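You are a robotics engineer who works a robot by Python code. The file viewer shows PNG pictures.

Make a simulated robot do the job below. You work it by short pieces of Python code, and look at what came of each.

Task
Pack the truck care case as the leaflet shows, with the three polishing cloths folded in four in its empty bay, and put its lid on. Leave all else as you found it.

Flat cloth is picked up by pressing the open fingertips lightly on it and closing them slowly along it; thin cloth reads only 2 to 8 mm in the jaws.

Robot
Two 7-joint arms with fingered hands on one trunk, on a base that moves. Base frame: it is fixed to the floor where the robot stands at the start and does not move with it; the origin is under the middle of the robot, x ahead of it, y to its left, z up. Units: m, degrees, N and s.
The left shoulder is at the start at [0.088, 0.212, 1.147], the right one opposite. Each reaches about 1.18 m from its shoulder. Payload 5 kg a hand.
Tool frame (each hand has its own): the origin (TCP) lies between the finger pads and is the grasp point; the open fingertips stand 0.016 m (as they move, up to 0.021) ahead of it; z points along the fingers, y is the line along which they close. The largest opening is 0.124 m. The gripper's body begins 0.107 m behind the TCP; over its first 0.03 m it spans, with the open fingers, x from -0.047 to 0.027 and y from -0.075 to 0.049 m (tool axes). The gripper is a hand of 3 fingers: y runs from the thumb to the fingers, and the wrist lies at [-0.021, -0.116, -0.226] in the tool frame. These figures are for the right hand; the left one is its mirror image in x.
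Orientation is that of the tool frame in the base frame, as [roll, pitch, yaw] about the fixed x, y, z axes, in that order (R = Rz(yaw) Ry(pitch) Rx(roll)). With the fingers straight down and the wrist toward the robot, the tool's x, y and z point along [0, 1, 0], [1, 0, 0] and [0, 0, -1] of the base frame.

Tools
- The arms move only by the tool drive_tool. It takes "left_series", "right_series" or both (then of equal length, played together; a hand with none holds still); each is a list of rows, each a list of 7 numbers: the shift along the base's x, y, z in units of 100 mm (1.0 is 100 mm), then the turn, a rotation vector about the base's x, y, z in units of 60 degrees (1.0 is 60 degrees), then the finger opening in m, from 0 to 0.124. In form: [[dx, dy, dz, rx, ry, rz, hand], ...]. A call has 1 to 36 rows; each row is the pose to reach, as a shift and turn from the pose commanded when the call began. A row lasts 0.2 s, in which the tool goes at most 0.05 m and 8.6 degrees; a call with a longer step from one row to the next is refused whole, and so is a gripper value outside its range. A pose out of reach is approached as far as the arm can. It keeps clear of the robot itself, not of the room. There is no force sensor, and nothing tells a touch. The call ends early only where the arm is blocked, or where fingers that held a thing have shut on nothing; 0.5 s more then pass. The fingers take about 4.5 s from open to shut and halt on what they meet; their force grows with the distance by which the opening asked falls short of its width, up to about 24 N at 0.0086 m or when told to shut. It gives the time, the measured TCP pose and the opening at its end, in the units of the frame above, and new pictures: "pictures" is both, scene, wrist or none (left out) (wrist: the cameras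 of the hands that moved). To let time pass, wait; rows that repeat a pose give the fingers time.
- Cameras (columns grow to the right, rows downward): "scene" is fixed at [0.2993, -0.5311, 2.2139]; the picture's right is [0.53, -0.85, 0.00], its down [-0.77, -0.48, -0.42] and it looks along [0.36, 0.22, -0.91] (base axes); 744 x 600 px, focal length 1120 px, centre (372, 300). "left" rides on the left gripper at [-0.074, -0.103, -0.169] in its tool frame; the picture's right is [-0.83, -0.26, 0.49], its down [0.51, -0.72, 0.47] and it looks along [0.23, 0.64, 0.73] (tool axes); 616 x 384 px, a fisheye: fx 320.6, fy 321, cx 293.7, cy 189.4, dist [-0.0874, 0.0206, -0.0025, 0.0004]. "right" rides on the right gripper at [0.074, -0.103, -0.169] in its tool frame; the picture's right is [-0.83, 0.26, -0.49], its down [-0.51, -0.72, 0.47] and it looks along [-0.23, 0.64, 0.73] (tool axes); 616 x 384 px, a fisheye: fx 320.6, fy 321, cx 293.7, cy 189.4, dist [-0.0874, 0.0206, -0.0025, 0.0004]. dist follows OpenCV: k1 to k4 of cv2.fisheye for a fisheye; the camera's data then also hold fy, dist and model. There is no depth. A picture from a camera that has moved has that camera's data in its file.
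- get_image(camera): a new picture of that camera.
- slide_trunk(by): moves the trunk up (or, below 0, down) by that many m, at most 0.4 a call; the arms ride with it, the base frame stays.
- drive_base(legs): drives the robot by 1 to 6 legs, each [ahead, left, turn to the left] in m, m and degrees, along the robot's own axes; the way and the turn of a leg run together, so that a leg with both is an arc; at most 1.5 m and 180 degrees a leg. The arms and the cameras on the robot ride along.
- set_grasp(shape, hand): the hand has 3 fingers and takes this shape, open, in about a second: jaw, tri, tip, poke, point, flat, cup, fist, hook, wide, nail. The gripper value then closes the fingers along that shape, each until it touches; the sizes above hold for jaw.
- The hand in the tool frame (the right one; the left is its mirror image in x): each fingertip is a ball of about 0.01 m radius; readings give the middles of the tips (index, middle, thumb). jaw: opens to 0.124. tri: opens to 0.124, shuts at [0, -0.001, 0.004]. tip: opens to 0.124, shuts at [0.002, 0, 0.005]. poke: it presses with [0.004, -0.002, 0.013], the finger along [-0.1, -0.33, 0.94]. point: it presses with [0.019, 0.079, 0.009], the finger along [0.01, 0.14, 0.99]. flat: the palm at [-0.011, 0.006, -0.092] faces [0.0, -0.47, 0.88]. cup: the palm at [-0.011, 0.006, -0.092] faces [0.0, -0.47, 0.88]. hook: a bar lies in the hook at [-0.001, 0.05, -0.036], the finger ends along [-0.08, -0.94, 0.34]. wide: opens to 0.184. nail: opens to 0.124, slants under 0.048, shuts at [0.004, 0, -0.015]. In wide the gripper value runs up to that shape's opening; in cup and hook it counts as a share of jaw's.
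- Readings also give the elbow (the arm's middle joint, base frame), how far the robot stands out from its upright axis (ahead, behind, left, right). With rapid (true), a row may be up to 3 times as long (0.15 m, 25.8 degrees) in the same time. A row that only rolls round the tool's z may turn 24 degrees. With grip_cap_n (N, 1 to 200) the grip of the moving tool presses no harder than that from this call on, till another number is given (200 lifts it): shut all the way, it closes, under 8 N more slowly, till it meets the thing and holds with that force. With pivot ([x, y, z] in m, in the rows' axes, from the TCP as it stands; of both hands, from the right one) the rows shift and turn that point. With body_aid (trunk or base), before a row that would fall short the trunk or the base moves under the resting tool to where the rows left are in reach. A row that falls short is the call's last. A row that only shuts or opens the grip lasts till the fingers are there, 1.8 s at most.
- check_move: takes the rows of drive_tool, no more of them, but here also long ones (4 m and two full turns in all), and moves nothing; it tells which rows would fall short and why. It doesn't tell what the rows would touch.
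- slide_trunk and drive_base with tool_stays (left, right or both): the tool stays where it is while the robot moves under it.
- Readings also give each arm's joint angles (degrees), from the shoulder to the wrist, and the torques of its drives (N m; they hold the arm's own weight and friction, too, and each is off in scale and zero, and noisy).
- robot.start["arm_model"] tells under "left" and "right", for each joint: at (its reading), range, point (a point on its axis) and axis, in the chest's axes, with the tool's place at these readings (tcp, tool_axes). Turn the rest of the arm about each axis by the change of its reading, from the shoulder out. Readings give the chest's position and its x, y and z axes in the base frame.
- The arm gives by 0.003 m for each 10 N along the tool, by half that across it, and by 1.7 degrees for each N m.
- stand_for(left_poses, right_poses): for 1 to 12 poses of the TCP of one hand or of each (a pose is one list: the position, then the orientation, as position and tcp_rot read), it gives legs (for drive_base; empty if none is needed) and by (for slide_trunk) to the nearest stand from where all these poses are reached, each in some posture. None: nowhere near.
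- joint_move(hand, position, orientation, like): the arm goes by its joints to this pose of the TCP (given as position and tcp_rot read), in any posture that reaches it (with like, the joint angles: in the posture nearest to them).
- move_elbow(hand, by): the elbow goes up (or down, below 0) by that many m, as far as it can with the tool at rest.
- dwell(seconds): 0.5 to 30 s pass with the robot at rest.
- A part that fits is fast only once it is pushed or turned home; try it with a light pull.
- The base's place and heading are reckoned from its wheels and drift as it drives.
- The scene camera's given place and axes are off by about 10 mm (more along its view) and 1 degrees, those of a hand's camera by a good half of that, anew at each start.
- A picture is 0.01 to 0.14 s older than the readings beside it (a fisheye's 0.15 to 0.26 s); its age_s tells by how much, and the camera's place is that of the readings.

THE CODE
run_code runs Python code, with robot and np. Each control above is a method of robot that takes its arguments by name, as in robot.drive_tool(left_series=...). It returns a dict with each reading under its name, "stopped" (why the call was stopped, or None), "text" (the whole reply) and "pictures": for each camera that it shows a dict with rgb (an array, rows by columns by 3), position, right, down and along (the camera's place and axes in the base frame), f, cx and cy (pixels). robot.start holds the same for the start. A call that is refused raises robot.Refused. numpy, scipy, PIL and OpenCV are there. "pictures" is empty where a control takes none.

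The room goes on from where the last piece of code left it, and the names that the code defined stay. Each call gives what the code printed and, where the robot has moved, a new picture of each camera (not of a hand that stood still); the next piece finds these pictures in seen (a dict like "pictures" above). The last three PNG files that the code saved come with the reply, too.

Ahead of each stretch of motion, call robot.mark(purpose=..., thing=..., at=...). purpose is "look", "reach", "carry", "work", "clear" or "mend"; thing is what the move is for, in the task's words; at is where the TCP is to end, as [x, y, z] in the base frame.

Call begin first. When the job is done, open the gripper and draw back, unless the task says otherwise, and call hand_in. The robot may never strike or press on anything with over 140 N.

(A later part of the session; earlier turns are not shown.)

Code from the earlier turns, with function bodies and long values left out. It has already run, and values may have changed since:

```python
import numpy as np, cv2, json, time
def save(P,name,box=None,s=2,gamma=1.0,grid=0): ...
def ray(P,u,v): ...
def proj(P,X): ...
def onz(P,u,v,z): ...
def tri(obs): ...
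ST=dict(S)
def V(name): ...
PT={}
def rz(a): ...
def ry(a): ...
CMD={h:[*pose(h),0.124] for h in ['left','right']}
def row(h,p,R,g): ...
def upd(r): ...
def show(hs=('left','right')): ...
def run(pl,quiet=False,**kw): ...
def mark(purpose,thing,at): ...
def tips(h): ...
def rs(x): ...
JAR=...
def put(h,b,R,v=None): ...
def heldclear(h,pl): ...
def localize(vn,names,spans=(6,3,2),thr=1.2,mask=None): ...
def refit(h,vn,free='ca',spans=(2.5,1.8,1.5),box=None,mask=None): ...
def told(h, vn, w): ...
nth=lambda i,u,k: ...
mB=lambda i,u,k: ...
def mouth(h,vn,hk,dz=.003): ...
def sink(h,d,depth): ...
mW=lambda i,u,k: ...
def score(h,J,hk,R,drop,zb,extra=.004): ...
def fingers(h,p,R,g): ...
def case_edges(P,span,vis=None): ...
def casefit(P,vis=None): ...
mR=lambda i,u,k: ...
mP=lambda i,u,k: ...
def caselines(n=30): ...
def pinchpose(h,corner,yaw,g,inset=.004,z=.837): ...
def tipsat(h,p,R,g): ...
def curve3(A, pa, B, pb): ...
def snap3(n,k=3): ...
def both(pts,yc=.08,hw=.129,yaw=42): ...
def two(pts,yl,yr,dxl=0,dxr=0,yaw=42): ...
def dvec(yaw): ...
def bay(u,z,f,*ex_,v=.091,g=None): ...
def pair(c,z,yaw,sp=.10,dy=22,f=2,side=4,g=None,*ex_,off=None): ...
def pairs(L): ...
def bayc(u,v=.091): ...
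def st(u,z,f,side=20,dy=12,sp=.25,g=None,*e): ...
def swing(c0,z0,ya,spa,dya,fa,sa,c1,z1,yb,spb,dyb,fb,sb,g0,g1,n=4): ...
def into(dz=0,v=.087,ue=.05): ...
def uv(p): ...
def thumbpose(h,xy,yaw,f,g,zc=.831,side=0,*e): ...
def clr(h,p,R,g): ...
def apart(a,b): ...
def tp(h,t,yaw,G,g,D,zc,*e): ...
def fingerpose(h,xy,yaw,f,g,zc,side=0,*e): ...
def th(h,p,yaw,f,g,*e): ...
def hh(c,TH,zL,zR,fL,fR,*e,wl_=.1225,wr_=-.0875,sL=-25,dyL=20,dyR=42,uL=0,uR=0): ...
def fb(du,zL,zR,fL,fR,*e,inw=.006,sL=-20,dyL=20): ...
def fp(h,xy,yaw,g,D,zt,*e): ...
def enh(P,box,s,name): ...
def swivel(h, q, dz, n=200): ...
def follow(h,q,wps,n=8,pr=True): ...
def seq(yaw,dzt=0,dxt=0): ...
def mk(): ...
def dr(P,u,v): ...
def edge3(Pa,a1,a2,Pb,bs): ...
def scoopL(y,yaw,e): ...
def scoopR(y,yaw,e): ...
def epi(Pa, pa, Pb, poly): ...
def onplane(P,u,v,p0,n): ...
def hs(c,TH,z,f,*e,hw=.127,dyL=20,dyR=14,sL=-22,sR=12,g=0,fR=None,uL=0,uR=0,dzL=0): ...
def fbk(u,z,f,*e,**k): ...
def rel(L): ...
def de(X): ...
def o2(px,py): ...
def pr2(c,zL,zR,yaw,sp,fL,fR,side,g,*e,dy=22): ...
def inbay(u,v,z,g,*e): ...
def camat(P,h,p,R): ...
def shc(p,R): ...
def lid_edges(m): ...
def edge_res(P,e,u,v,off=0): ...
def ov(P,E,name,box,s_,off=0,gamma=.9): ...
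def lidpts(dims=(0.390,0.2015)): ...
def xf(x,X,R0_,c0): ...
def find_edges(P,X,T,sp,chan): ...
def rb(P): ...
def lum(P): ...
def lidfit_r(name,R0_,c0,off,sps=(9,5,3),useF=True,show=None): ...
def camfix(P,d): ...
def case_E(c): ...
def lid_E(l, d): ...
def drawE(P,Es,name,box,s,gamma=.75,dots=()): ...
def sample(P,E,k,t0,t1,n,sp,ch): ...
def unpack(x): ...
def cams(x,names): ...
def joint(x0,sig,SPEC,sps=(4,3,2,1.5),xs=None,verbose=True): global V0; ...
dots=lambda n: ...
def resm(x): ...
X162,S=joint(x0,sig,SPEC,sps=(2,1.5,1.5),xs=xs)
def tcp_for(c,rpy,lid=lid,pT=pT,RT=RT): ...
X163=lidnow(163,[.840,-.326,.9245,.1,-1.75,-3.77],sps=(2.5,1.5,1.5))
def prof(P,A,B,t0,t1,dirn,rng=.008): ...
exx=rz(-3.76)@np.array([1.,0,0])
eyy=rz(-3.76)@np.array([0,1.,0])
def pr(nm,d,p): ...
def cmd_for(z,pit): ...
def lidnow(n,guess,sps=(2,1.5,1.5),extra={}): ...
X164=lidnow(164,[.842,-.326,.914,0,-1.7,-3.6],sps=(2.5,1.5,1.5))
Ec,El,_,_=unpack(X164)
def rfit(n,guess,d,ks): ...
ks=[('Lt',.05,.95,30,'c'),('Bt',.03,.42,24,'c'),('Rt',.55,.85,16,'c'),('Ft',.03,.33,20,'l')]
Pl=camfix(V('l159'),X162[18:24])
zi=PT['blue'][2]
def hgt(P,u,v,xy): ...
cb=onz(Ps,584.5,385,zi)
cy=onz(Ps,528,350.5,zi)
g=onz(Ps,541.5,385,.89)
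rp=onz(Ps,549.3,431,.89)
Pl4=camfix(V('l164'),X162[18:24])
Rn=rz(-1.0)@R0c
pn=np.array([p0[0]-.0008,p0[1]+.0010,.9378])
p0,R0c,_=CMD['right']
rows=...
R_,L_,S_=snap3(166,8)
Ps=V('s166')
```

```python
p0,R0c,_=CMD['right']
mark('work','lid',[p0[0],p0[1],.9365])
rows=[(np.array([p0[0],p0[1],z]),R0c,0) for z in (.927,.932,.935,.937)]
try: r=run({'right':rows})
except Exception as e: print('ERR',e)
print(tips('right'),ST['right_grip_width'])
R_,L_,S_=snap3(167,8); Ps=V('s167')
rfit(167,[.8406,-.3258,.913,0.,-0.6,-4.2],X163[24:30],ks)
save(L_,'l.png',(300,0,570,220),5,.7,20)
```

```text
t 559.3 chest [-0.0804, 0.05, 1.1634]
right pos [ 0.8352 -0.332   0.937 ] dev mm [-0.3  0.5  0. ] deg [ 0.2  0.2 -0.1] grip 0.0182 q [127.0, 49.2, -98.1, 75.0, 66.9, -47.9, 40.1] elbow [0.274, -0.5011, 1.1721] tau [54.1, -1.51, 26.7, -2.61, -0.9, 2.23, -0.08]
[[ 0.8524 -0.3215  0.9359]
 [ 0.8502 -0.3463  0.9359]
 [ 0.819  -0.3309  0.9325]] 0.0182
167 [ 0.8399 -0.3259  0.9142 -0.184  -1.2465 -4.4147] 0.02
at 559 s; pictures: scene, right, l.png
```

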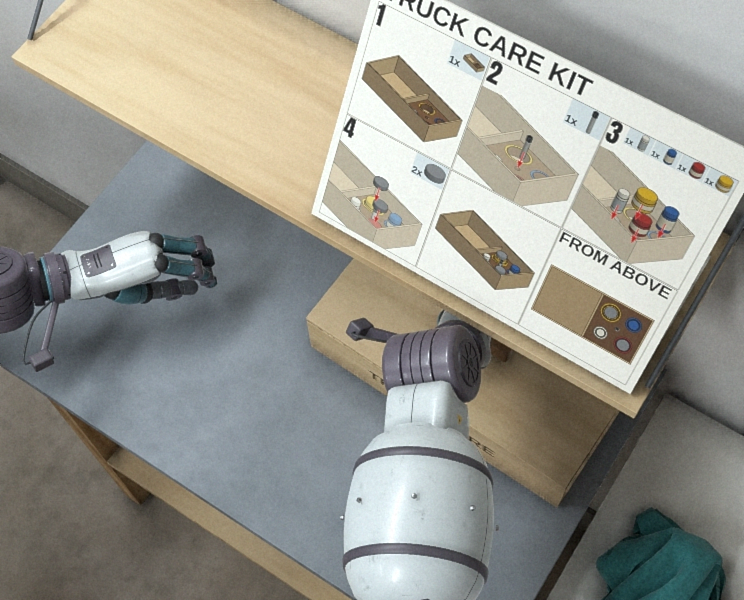

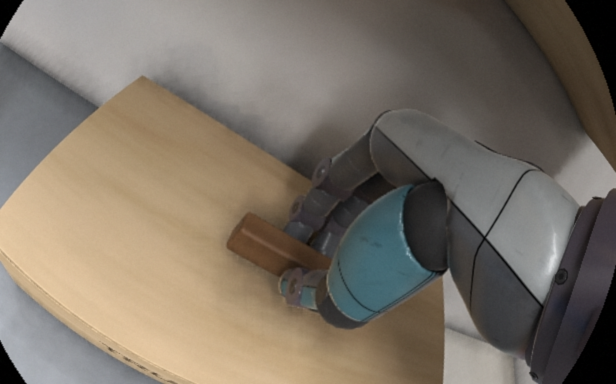

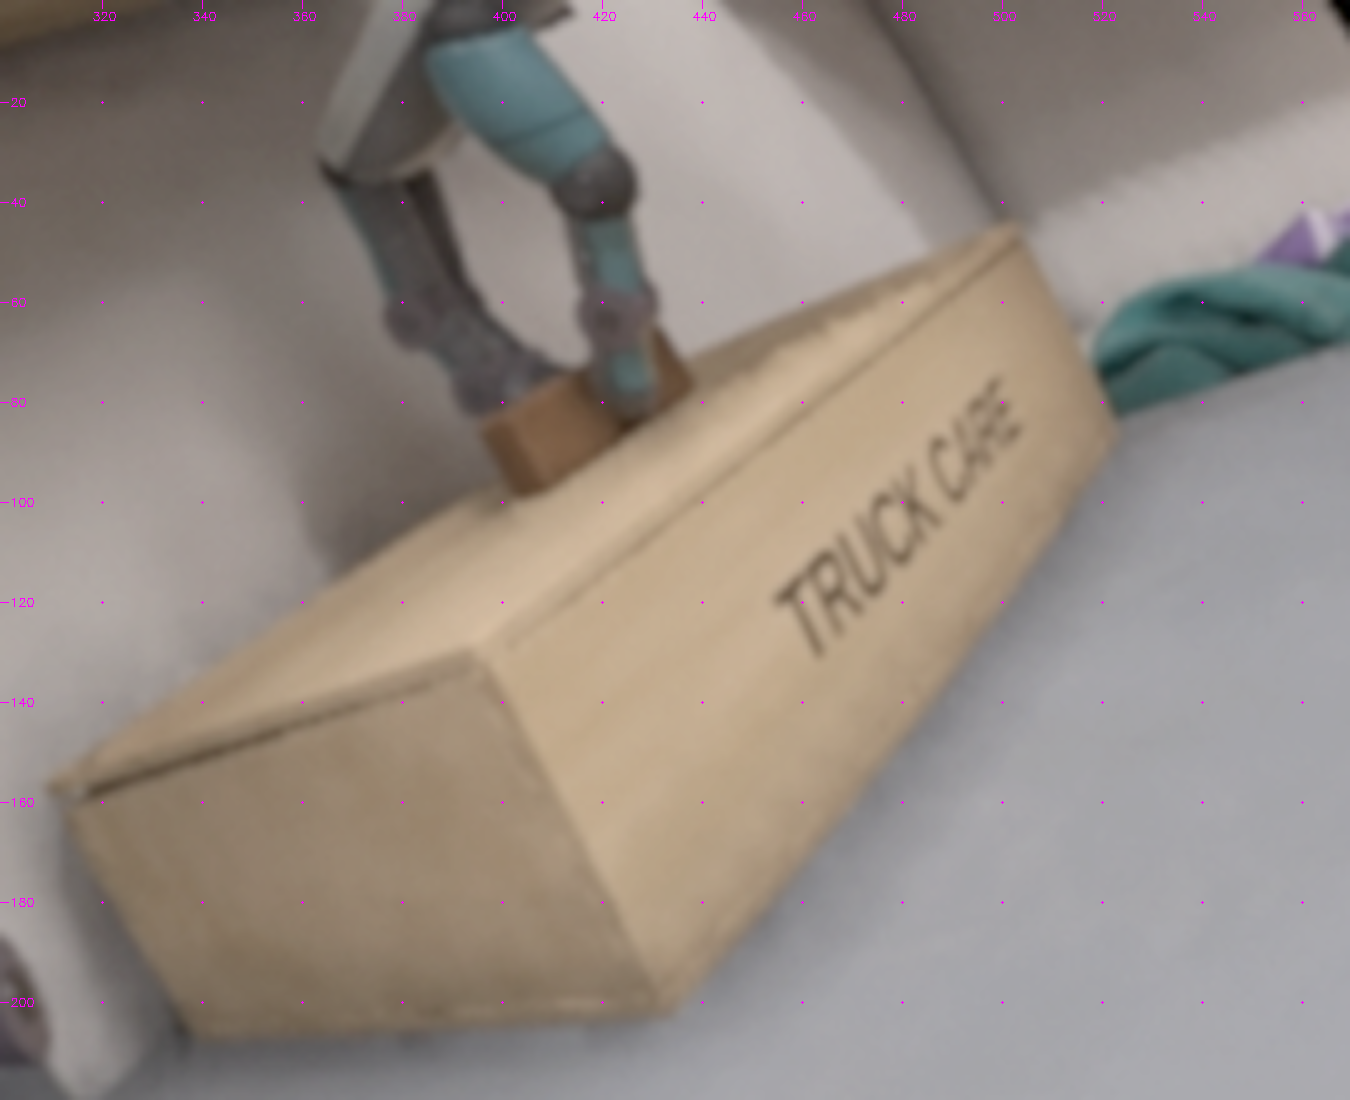

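```python
p0,R0c,_=CMD['right']
def Rf(df): return rz(-3.76)@ry(-df)@rz(3.76)@R0c
print('f check',np.degrees(np.arcsin(Rf(.6)[2,1])),np.degrees(np.arcsin(R0c[2,1])))
seq=[(.9405,.3),(.9440,.6),(.9455,.7),(.9435,.55),(.9410,.35),(.9385,.15),(.9360,0),(.9330,-.2),(.9280,-.4),(.9220,-.5),(.9165,-.5),(.9120,-.5)]
rows=[(np.array([p0[0],p0[1],z]),Rf(df),0) for z,df in seq]
print([round(shc(np.array([p[0],p[1],max(p[2],.9335)]),R),4) for p,R,g in rows])
mark('work','lid',[p0[0],p0[1],.933])
r=robot.drive_tool(right_series=[[float(x) for x in row('right',*w)] for w in rows]); upd(r)
print(r['stopped']); print(r['text'][:400])
if not r['stopped']: CMD['right']=list(rows[-1])
show({'right':0})
print(tips('right'),ST['right_grip_width'])
R_,L_,S_=snap3(168,8); Ps=V('s168')
for t0,t1 in ((.02,.08),(.14,.2),(.68,.76),(.86,.96)): pr('sF %.2f'%t0,*prof(Ps,*Ec['Fo'],t0,t1,exx,.006))
rfit(168,[.8400,-.3258,.911,0.,-0.3,-4.2],X163[24:30],ks)
save(L_,'l.png',(300,0,570,220),5,.7,20)
```

```text
f check 8.864327462720237 8.264348699130448
[np.float64(0.0062), np.float64(0.0066), np.float64(0.0066), np.float64(0.0065), np.float64(0.0063), np.float64(0.0061), np.float64(0.0063), np.float64(0.0062), np.float64(0.0054), np.float64(0.005), np.float64(0.005), np.float64(0.005)]
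None
time: 562.0
left_position: [0.7274, 0.0413, 0.8922]
left_tcp_rot: [139.8, 0.2, 52.1]
left_grip_width: 0.0134
left_shape: tri
left_fingertips: [[-0.0122, 0.0155, 0.0049], [0.0116, 0.0165, 0.0039], [0.0004, -0.0166, 0.0042]]
left_joint angles: [103.9, 42.1, -84.4, 100.0, 9.1, -21.4, 69.2]
left_joint torques: [37.33, 5.15, 23.06, 3.85, -0.27, 0.85, -0.37]
left_elbow: [0.2969, 0.5549, 1.033]
right_pos
right pos [ 0.8346 -0.3314  0.9325] dev mm [-0.9  1.1 20.5] deg [ 0.1 -0.4 -0.1] grip 0.0204 q [126.7, 48.9, -98.7, 74.3, 67.0, -47.0, 40.2] elbow [0.2761, -0.4989, 1.1699] tau [26.33, -3.74, 6.44, -0.54, 0.82, -1.24, -0.62]
[[ 0.8524 -0.3214  0.9308]
 [ 0.8519 -0.3455  0.9319]
 [ 0.8197 -0.3316  0.929 ]] 0.0204
sF 0.02 dark centre 1.34 mm, area 0.63 mm [143 142 141 142 145 150 141 130 127 137 162 172 168]
sF 0.14 dark centre 0.83 mm, area 0.49 mm [148 148 146 144 144 152 147 134 135 150 168 168 165]
sF 0.68 dark centre -2.34 mm, area 0.30 mm [134 133 131 130 129 131 131 137 144 141 141 141 141]
sF 0.86 dark centre 4.16 mm, area 0.24 mm [106 104 103 102 101 101 105 104  96  94  94  94  93]
168 [ 0.8413 -0.3186  0.9107 -2.0492 -2.1577 -4.9186] 0.06
at 562 s; pictures: scene, right, left, l.png
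```

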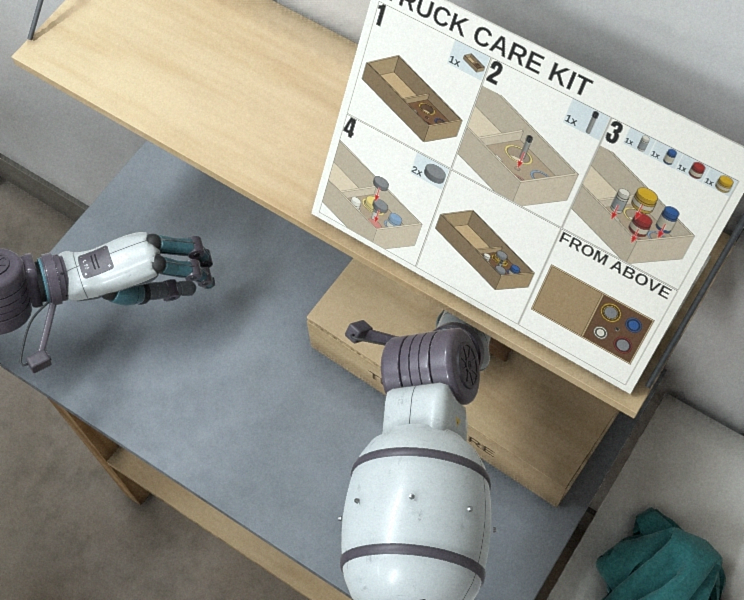

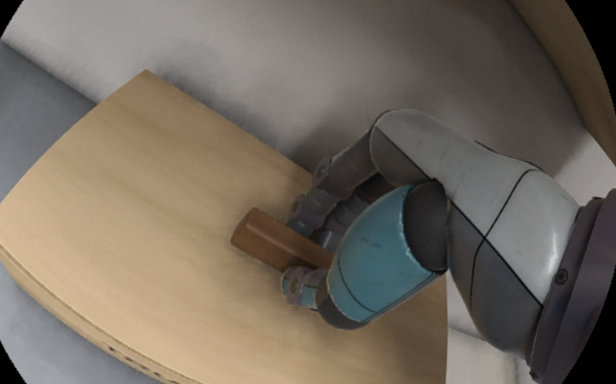

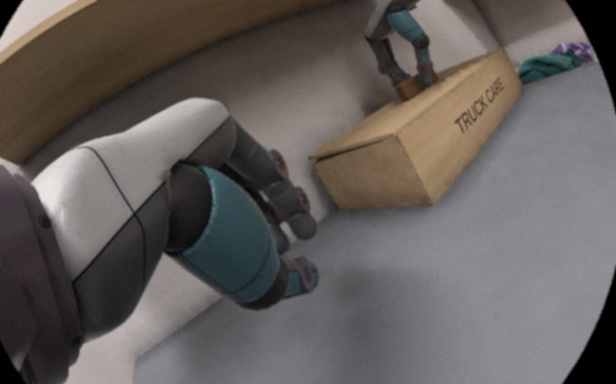

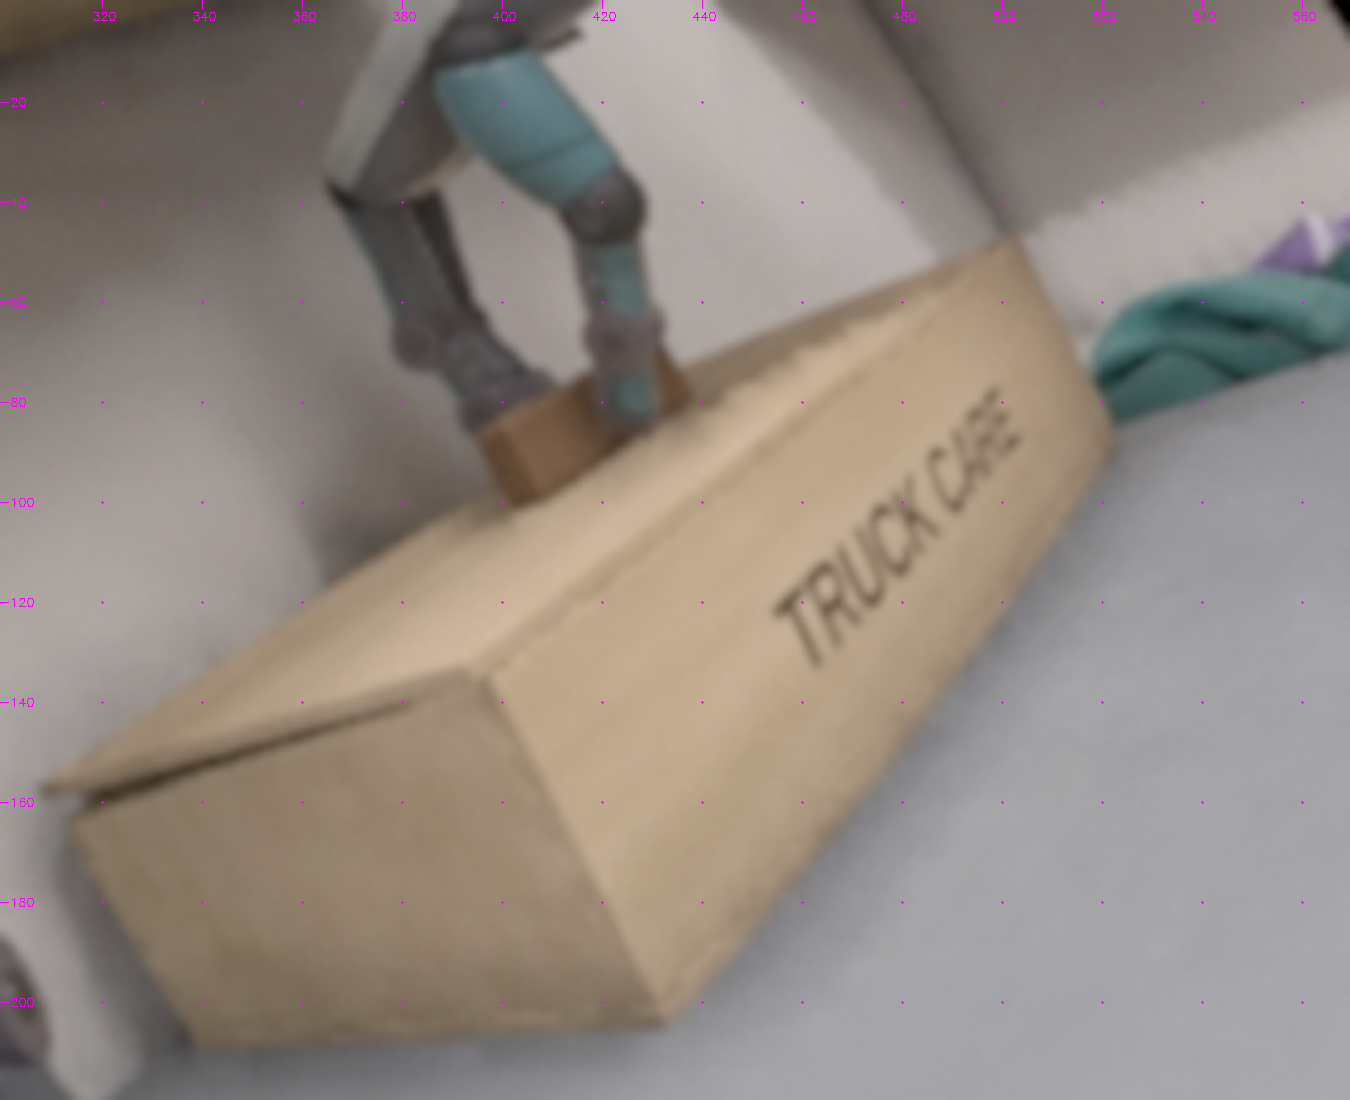

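```python
p0,R0c,_=CMD['right']
mark('mend','lid',[p0[0]-.002,p0[1],.929])
rows=[(np.array([p0[0]+dx,p0[1],z]),rz(dy)@R0c,0) for z,dx,dy in ((.921,-.0002,0),(.928,-.0005,0),(.932,-.0008,.1),(.9328,-.0014,.25),(.9324,-.0018,.35))]
try: r=run({'right':rows})
except Exception as e: print('ERR',e)
print(tips('right'),ST['right_grip_width'])
R_,L_,S_=snap3(169,8); Ps=V('s169')
for t0,t1 in ((.02,.08),(.14,.2),(.68,.76),(.86,.96)): pr('sF %.2f'%t0,*prof(Ps,*Ec['Fo'],t0,t1,exx,.006))
for t0,t1 in ((.05,.2),(.35,.5)): pr('sR %.2f'%t0,*prof(Ps,*Ec['Ro'],t0,t1,eyy))
rfit(169,[.8405,-.3258,.9140,0.,-1.8,-4.3],X163[24:30],ks)
save(S_,'s.png',(280,200,680,560),3); save(L_,'l.png',(300,0,570,220),5,.7,20)
```

```text
t 563.1 chest [-0.0802, 0.0504, 1.1632]
right pos [ 0.8341 -0.332   0.9336] dev mm [0.4 0.5 1.2] deg [-0.1  0.2 -0.4] grip 0.0197 q [126.9, 49.1, -98.2, 74.9, 67.1, -48.1, 39.8] elbow [0.274, -0.5009, 1.1722] tau [51.86, -0.08, 25.0, -2.77, -0.82, 1.85, -0.16]
[[ 0.8529 -0.3222  0.9311]
 [ 0.8514 -0.3461  0.9329]
 [ 0.8192 -0.3322  0.9303]] 0.0197
sF 0.02 dark centre 0.81 mm, area 0.57 mm [143 142 141 141 144 148 141 130 130 149 171 171 167]
sF 0.14 dark centre 0.63 mm, area 0.43 mm [149 148 146 144 144 152 148 136 137 157 169 167 165]
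sF 0.68 dark centre -2.04 mm, area 0.31 mm [135 134 133 131 130 129 132 143 146 143 144 145 144]
sF 0.86 dark centre 3.99 mm, area 0.24 mm [109 107 106 105 104 105 107 102  98  98  97  97  96]
sR 0.05 dark centre -5.99 mm, area 1.62 mm [38 38 37 34 43 70 77 73 63 73 80 78 78 77 78 78 78]
sR 0.35 dark centre -5.94 mm, area 1.58 mm [38 38 37 34 41 69 81 76 73 75 75 75 75 75 75 76 75]
169 [ 0.8401 -0.3261  0.9149  0.075  -2.2334 -4.6445] 0.03
at 563 s; pictures: scene, left, s.png, l.png
```

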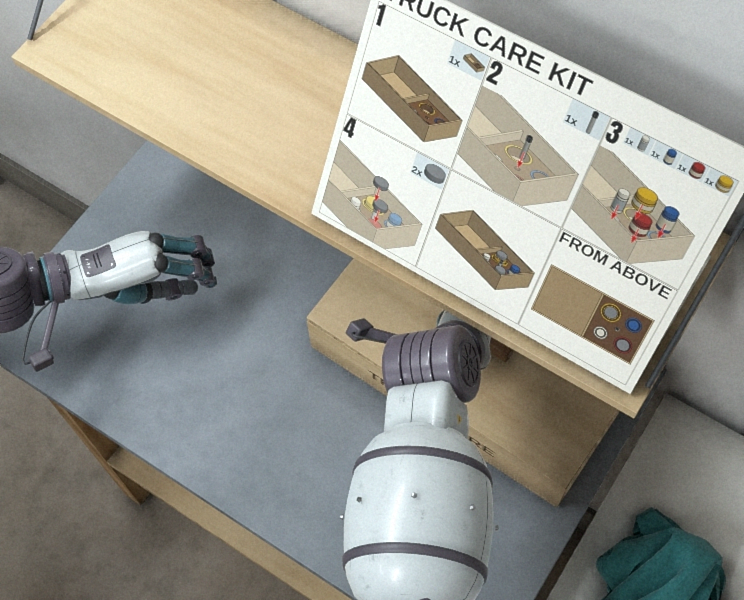

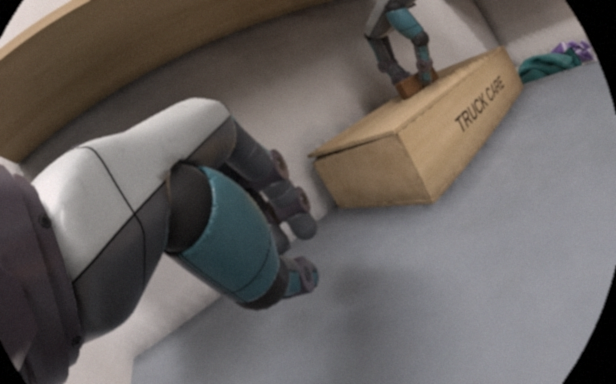

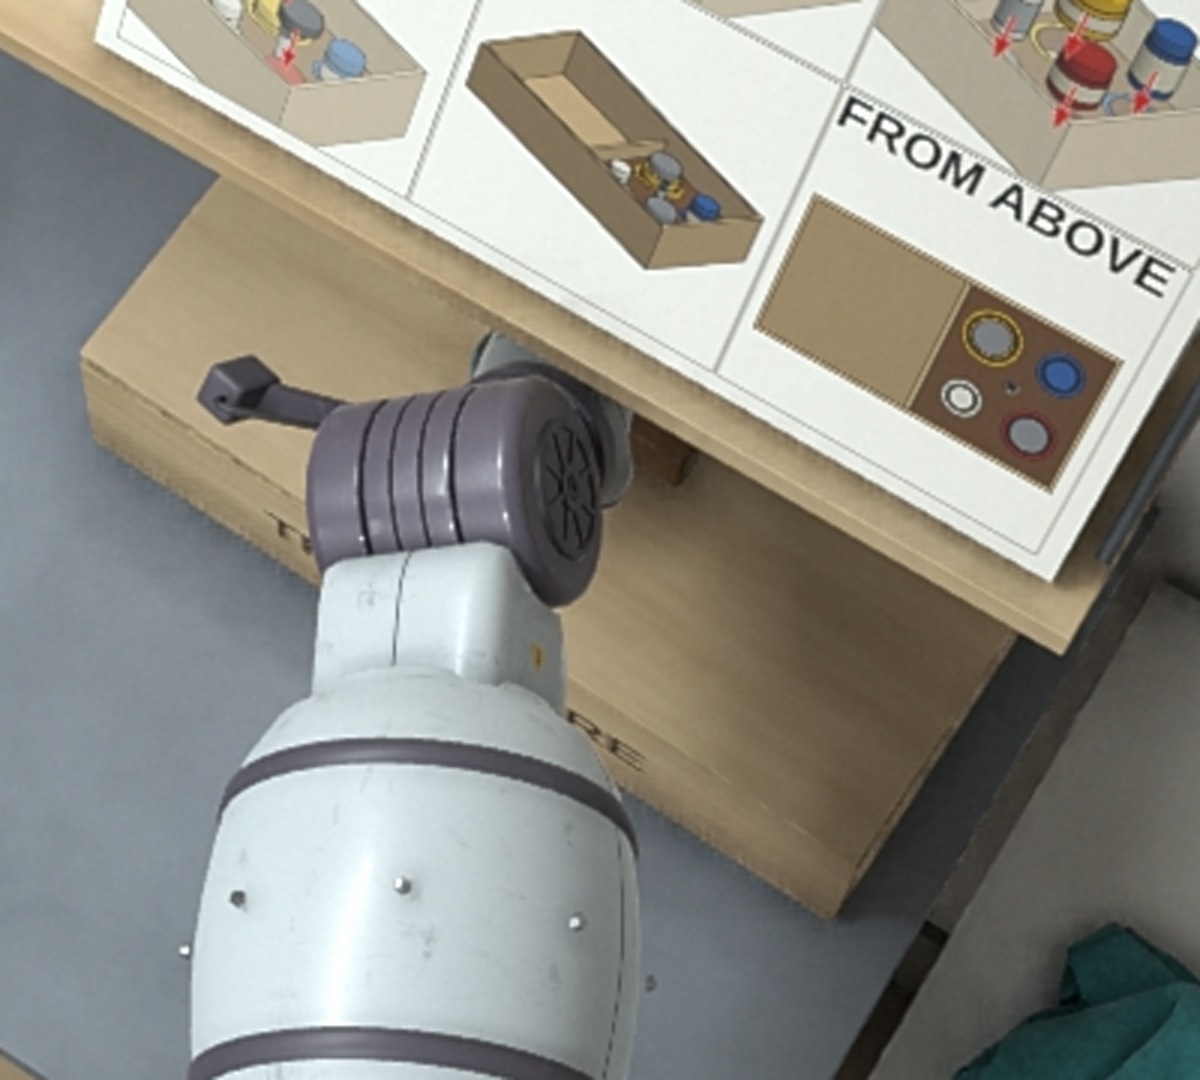

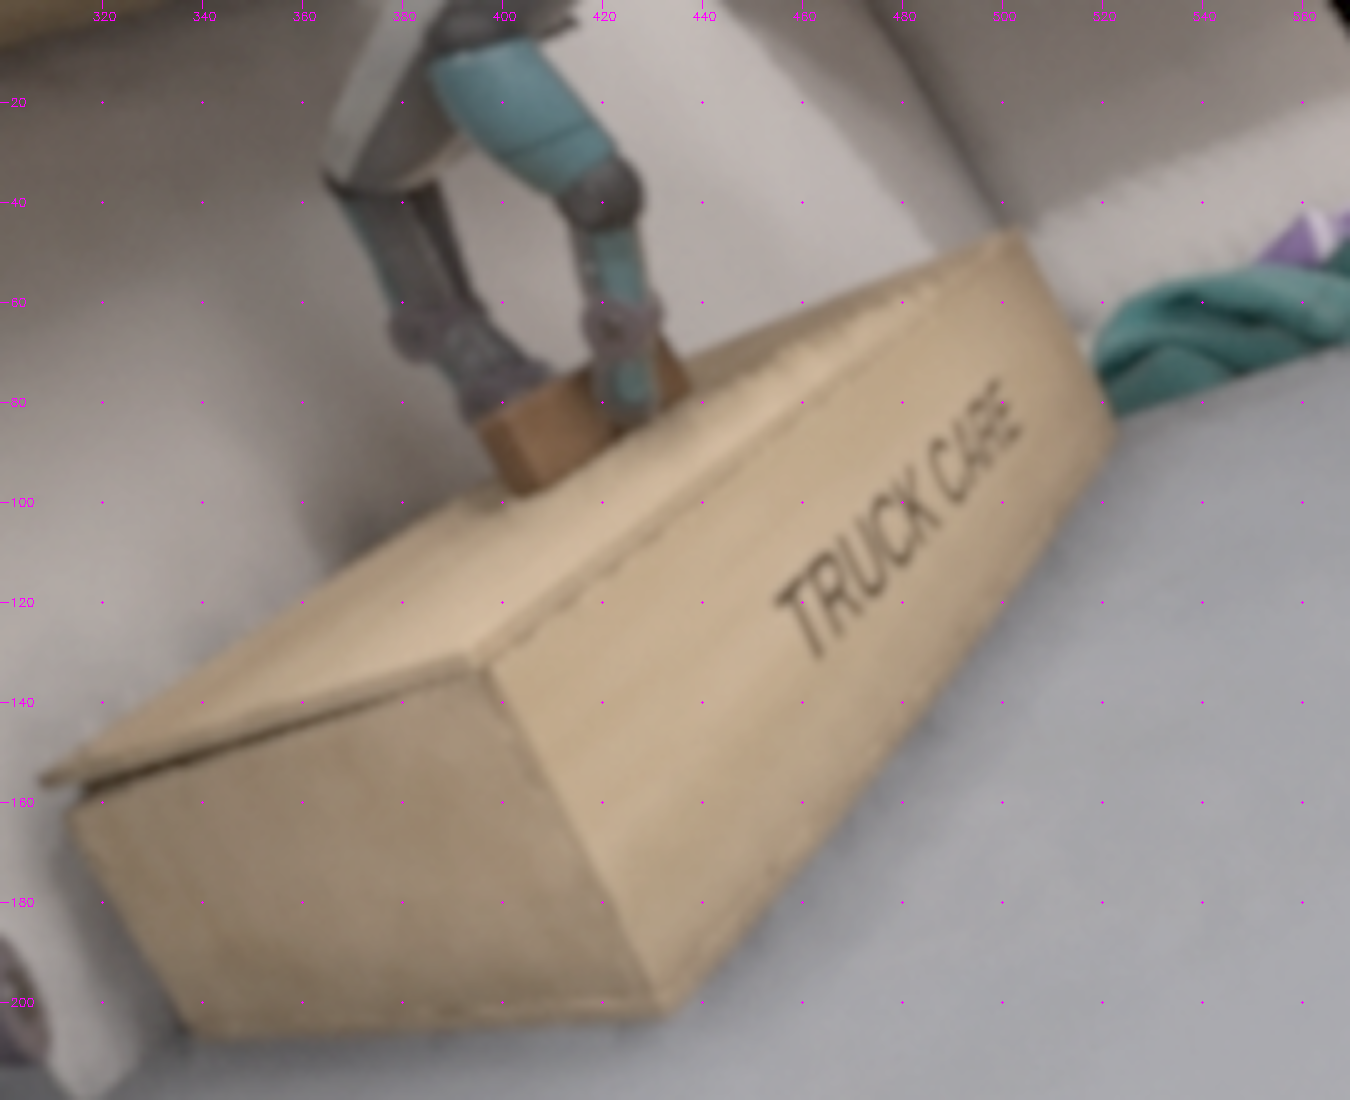

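```python
p0,R0c,_=CMD['right']
rows=[(np.array([p0[0]+dx,p0[1],z]),rz(dy)@R0c,0) for z,dx,dy in ((.9338,-.0004,.15),(.9340,-.0008,.3),(.9335,-.0012,.4))]
try: r=run({'right':rows})
except Exception as e: print('ERR',e)
print(tips('right'),ST['right_grip_width'])
R_,L_,S_=snap3(170,8); Ps=V('s170')
for t0,t1 in ((.02,.08),(.14,.2),(.68,.76),(.86,.96)): pr('sF %.2f'%t0,*prof(Ps,*Ec['Fo'],t0,t1,exx,.006))
for t0,t1 in ((.05,.2),(.35,.5)): pr('sR %.2f'%t0,*prof(Ps,*Ec['Ro'],t0,t1,eyy))
rfit(170,[.8392,-.3258,.9145,0.,-2,-4.2],X163[24:30],ks)
save(L_,'l.png',(300,0,570,220),5,.7,20)
```

```text
t 564.1 chest [-0.08, 0.0501, 1.1632]
right pos [ 0.8325 -0.3317  0.9337] dev mm [-0.   0.8  0.2] deg [-0.1  0.2 -0.3] grip 0.0195 q [126.9, 49.4, -98.0, 75.1, 67.5, -48.0, 39.2] elbow [0.273, -0.502, 1.172] tau [53.9, -0.75, 26.73, -2.72, -0.85, 2.24, -0.03]
[[ 0.8512 -0.3217  0.9312]
 [ 0.8492 -0.3453  0.9337]
 [ 0.8184 -0.3307  0.9299]] 0.0195
sF 0.02 dark centre -3.46 mm, area 0.46 mm [143 141 140 141 141 144 161 173 170 167 166 166 166]
sF 0.14 dark centre -2.73 mm, area 0.36 mm [149 148 146 144 143 145 160 170 167 165 165 166 166]
sF 0.68 dark centre -2.70 mm, area 0.28 mm [134 133 131 130 128 130 143 146 144 144 144 144 142]
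sF 0.86 dark centre 3.98 mm, area 0.23 mm [109 108 106 105 104 107 110 102  98  99  98  97  96]
sR 0.05 dark centre -6.01 mm, area 1.60 mm [38 38 37 34 44 72 81 78 78 78 78 78 77 77 78 78 78]
sR 0.35 dark centre -5.96 mm, area 1.58 mm [38 38 37 34 42 69 82 77 72 74 76 76 76 76 76 76 76]
170 [ 0.8384 -0.3257  0.9149  0.2631 -2.2219 -4.4341] 0.04
at 564 s; pictures: scene, l.png
```

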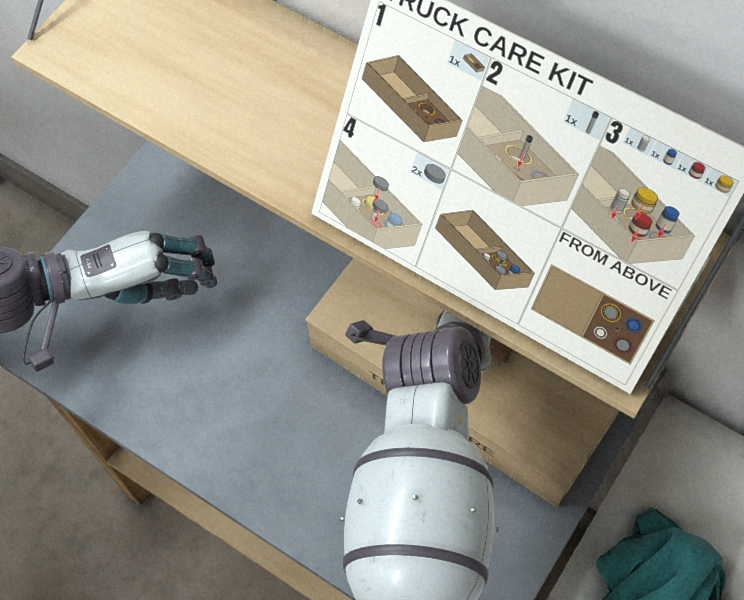

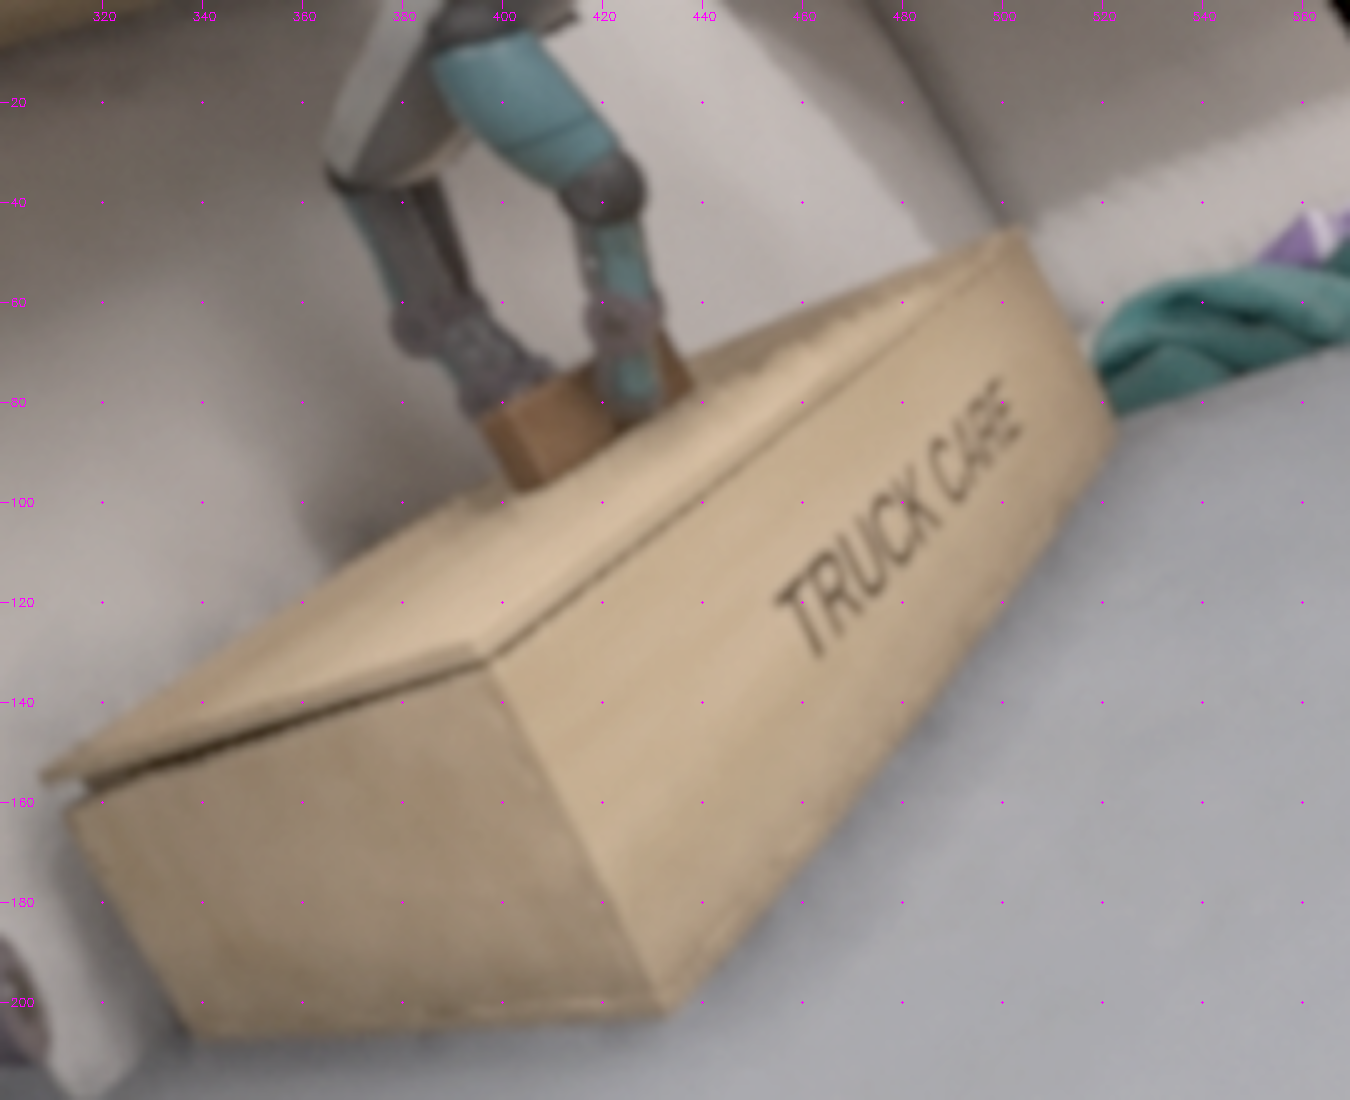

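```python
p0,R0c,_=CMD['right']
mark('work','lid',[p0[0]+.001,p0[1],.9295])
rows=[(np.array([p0[0]+dx,p0[1],z]),R0c,0) for z,dx in ((.9320,.0001),(.9300,.0004),(.9275,.0007),(.9230,.001),(.9170,.001),(.9120,.001),(.9090,.001))]
r=robot.drive_tool(right_series=[[float(x) for x in row('right',*w)] for w in rows]); upd(r)
print(r['stopped'])
if not r['stopped']: CMD['right']=list(rows[-1])
show({'right':0})
print(tips('right'),ST['right_grip_width'])
R_,L_,S_=snap3(171,8); Ps=V('s171')
for t0,t1 in ((.02,.08),(.14,.2),(.68,.76),(.86,.96)): pr('sF %.2f'%t0,*prof(Ps,*Ec['Fo'],t0,t1,exx,.006))
rfit(171,[.8392,-.3258,.911,0.,-0.3,-4.3],X163[24:30],ks)
save(L_,'l.png',(300,0,570,220),5,.7,20)
```

```text
None
right pos [ 0.8325 -0.3318  0.929 ] dev mm [-1.   0.7 20. ] deg [ 0.2 -0.1 -0.4] grip 0.0202 q [126.1, 49.1, -98.1, 74.4, 67.3, -47.1, 39.2] elbow [0.2741, -0.4998, 1.1681] tau [24.83, -3.78, 6.33, -0.66, 0.59, -0.64, -0.57]
[[ 0.8523 -0.3218  0.9263]
 [ 0.85   -0.3463  0.9278]
 [ 0.8184 -0.3316  0.9255]] 0.0202
sF 0.02 dark centre -3.49 mm, area 0.42 mm [143 142 141 141 143 146 155 172 173 167 166 165 164]
sF 0.14 dark centre -2.53 mm, area 0.44 mm [149 148 145 143 143 144 152 168 168 164 165 169 165]
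sF 0.68 dark centre -2.65 mm, area 0.23 mm [133 132 130 129 128 129 139 144 139 140 141 140 139]
sF 0.86 dark centre 3.81 mm, area 0.35 mm [107 105 103 103 102 104 102  95  93  92  92  91  91]
171 [ 0.8391 -0.3264  0.9115  0.1477 -0.1053 -4.1338] 0.03
at 566 s; pictures: scene, right, l.png
```

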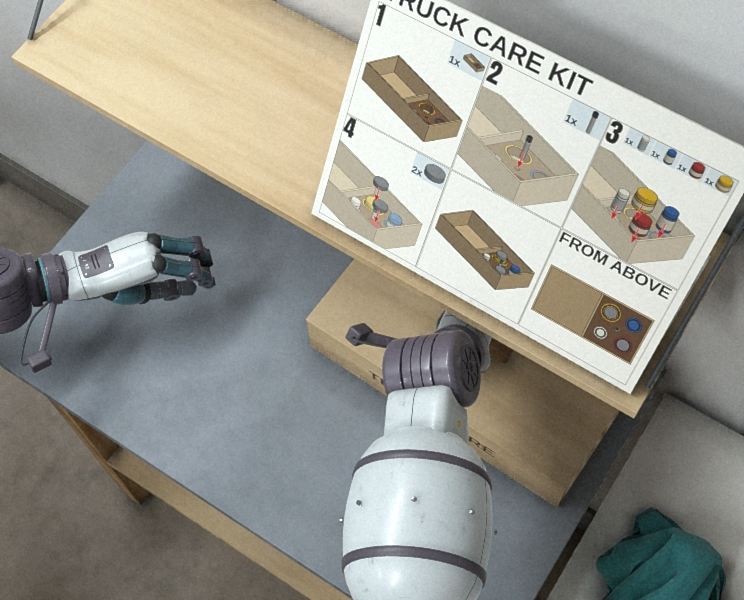

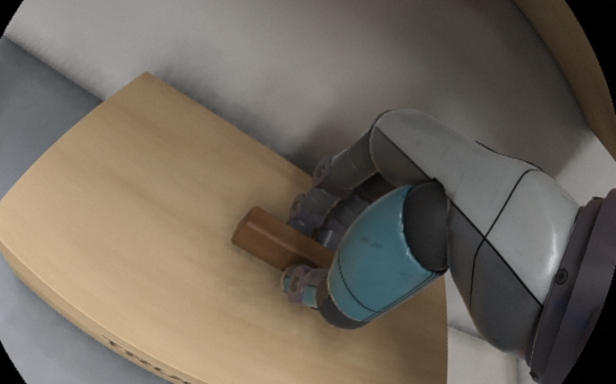

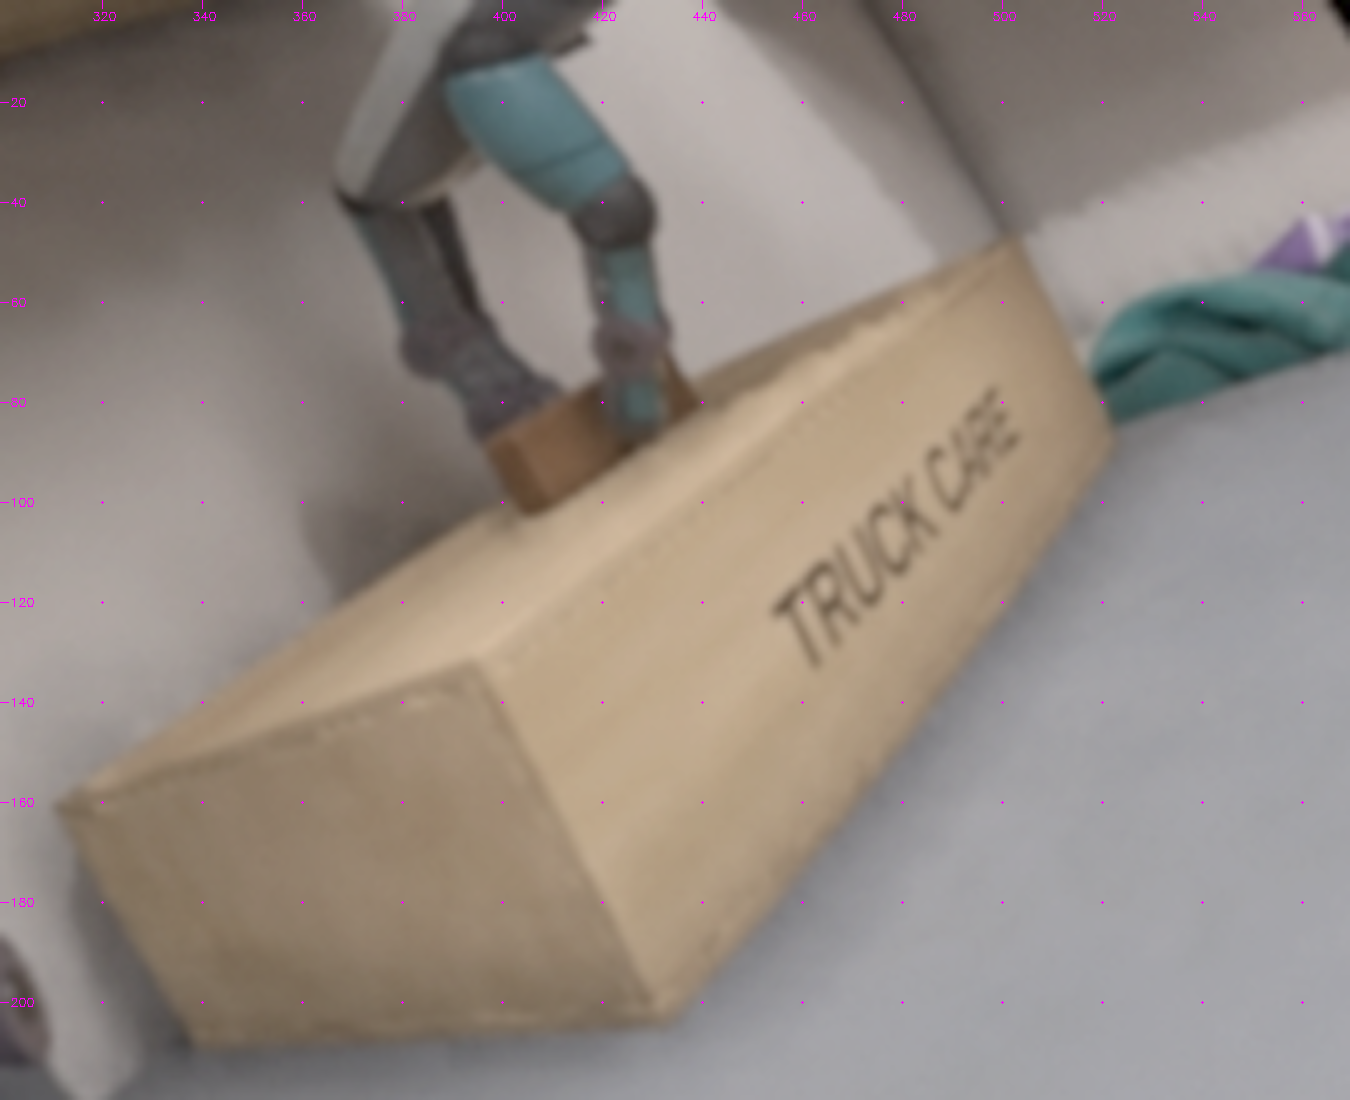

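```python
p0,R0c,_=CMD['right']
mark('work','lid',[p0[0],p0[1],.9315])
rows=[(np.array([p0[0]+dx,p0[1]+.0003,z]),R0c,0) for z,dx in ((.917,0),(.925,-.0002),(.9295,-.0004),(.9316,-.0005))]
try: r=run({'right':rows})
except Exception as e: print('ERR',e)
print(tips('right'),ST['right_grip_width'])
R_,L_,S_=snap3(172,8); Ps=V('s172')
for t0,t1 in ((.02,.08),(.14,.2),(.68,.76),(.86,.96)): pr('sF %.2f'%t0,*prof(Ps,*Ec['Fo'],t0,t1,exx,.006))
rfit(172,[.8392,-.3258,.913,0.,-1,-4.3],X163[24:30],ks)
save(L_,'l.png',(300,0,570,220),5,.7,20)
```

```text
t 567.2 chest [-0.0804, 0.0505, 1.1642]
right pos [ 0.833  -0.331   0.9317] dev mm [-0.   1.2  0.1] deg [-0.1  0.2 -0.2] grip 0.0195 q [126.3, 49.3, -97.5, 75.0, 67.1, -48.1, 39.1] elbow [0.273, -0.501, 1.1689] tau [54.07, -0.3, 26.66, -2.42, -0.82, 2.32, -0.08]
[[ 0.8523 -0.321   0.9294]
 [ 0.8506 -0.3454  0.9305]
 [ 0.8175 -0.3303  0.9288]] 0.0195
sF 0.02 dark centre -3.46 mm, area 0.44 mm [143 142 141 141 143 146 153 169 173 168 166 166 166]
sF 0.14 dark centre -2.54 mm, area 0.40 mm [149 148 146 144 143 144 152 168 170 165 164 165 166]
sF 0.68 dark centre -2.63 mm, area 0.26 mm [134 133 132 130 128 130 142 148 143 143 144 143 142]
sF 0.86 dark centre 3.96 mm, area 0.28 mm [107 106 105 104 103 105 106  99  95  95  94  93  93]
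172 [ 0.8389 -0.3255  0.913   0.1225 -0.9485 -4.2304] 0.03
at 567 s; pictures: scene, l.png
```

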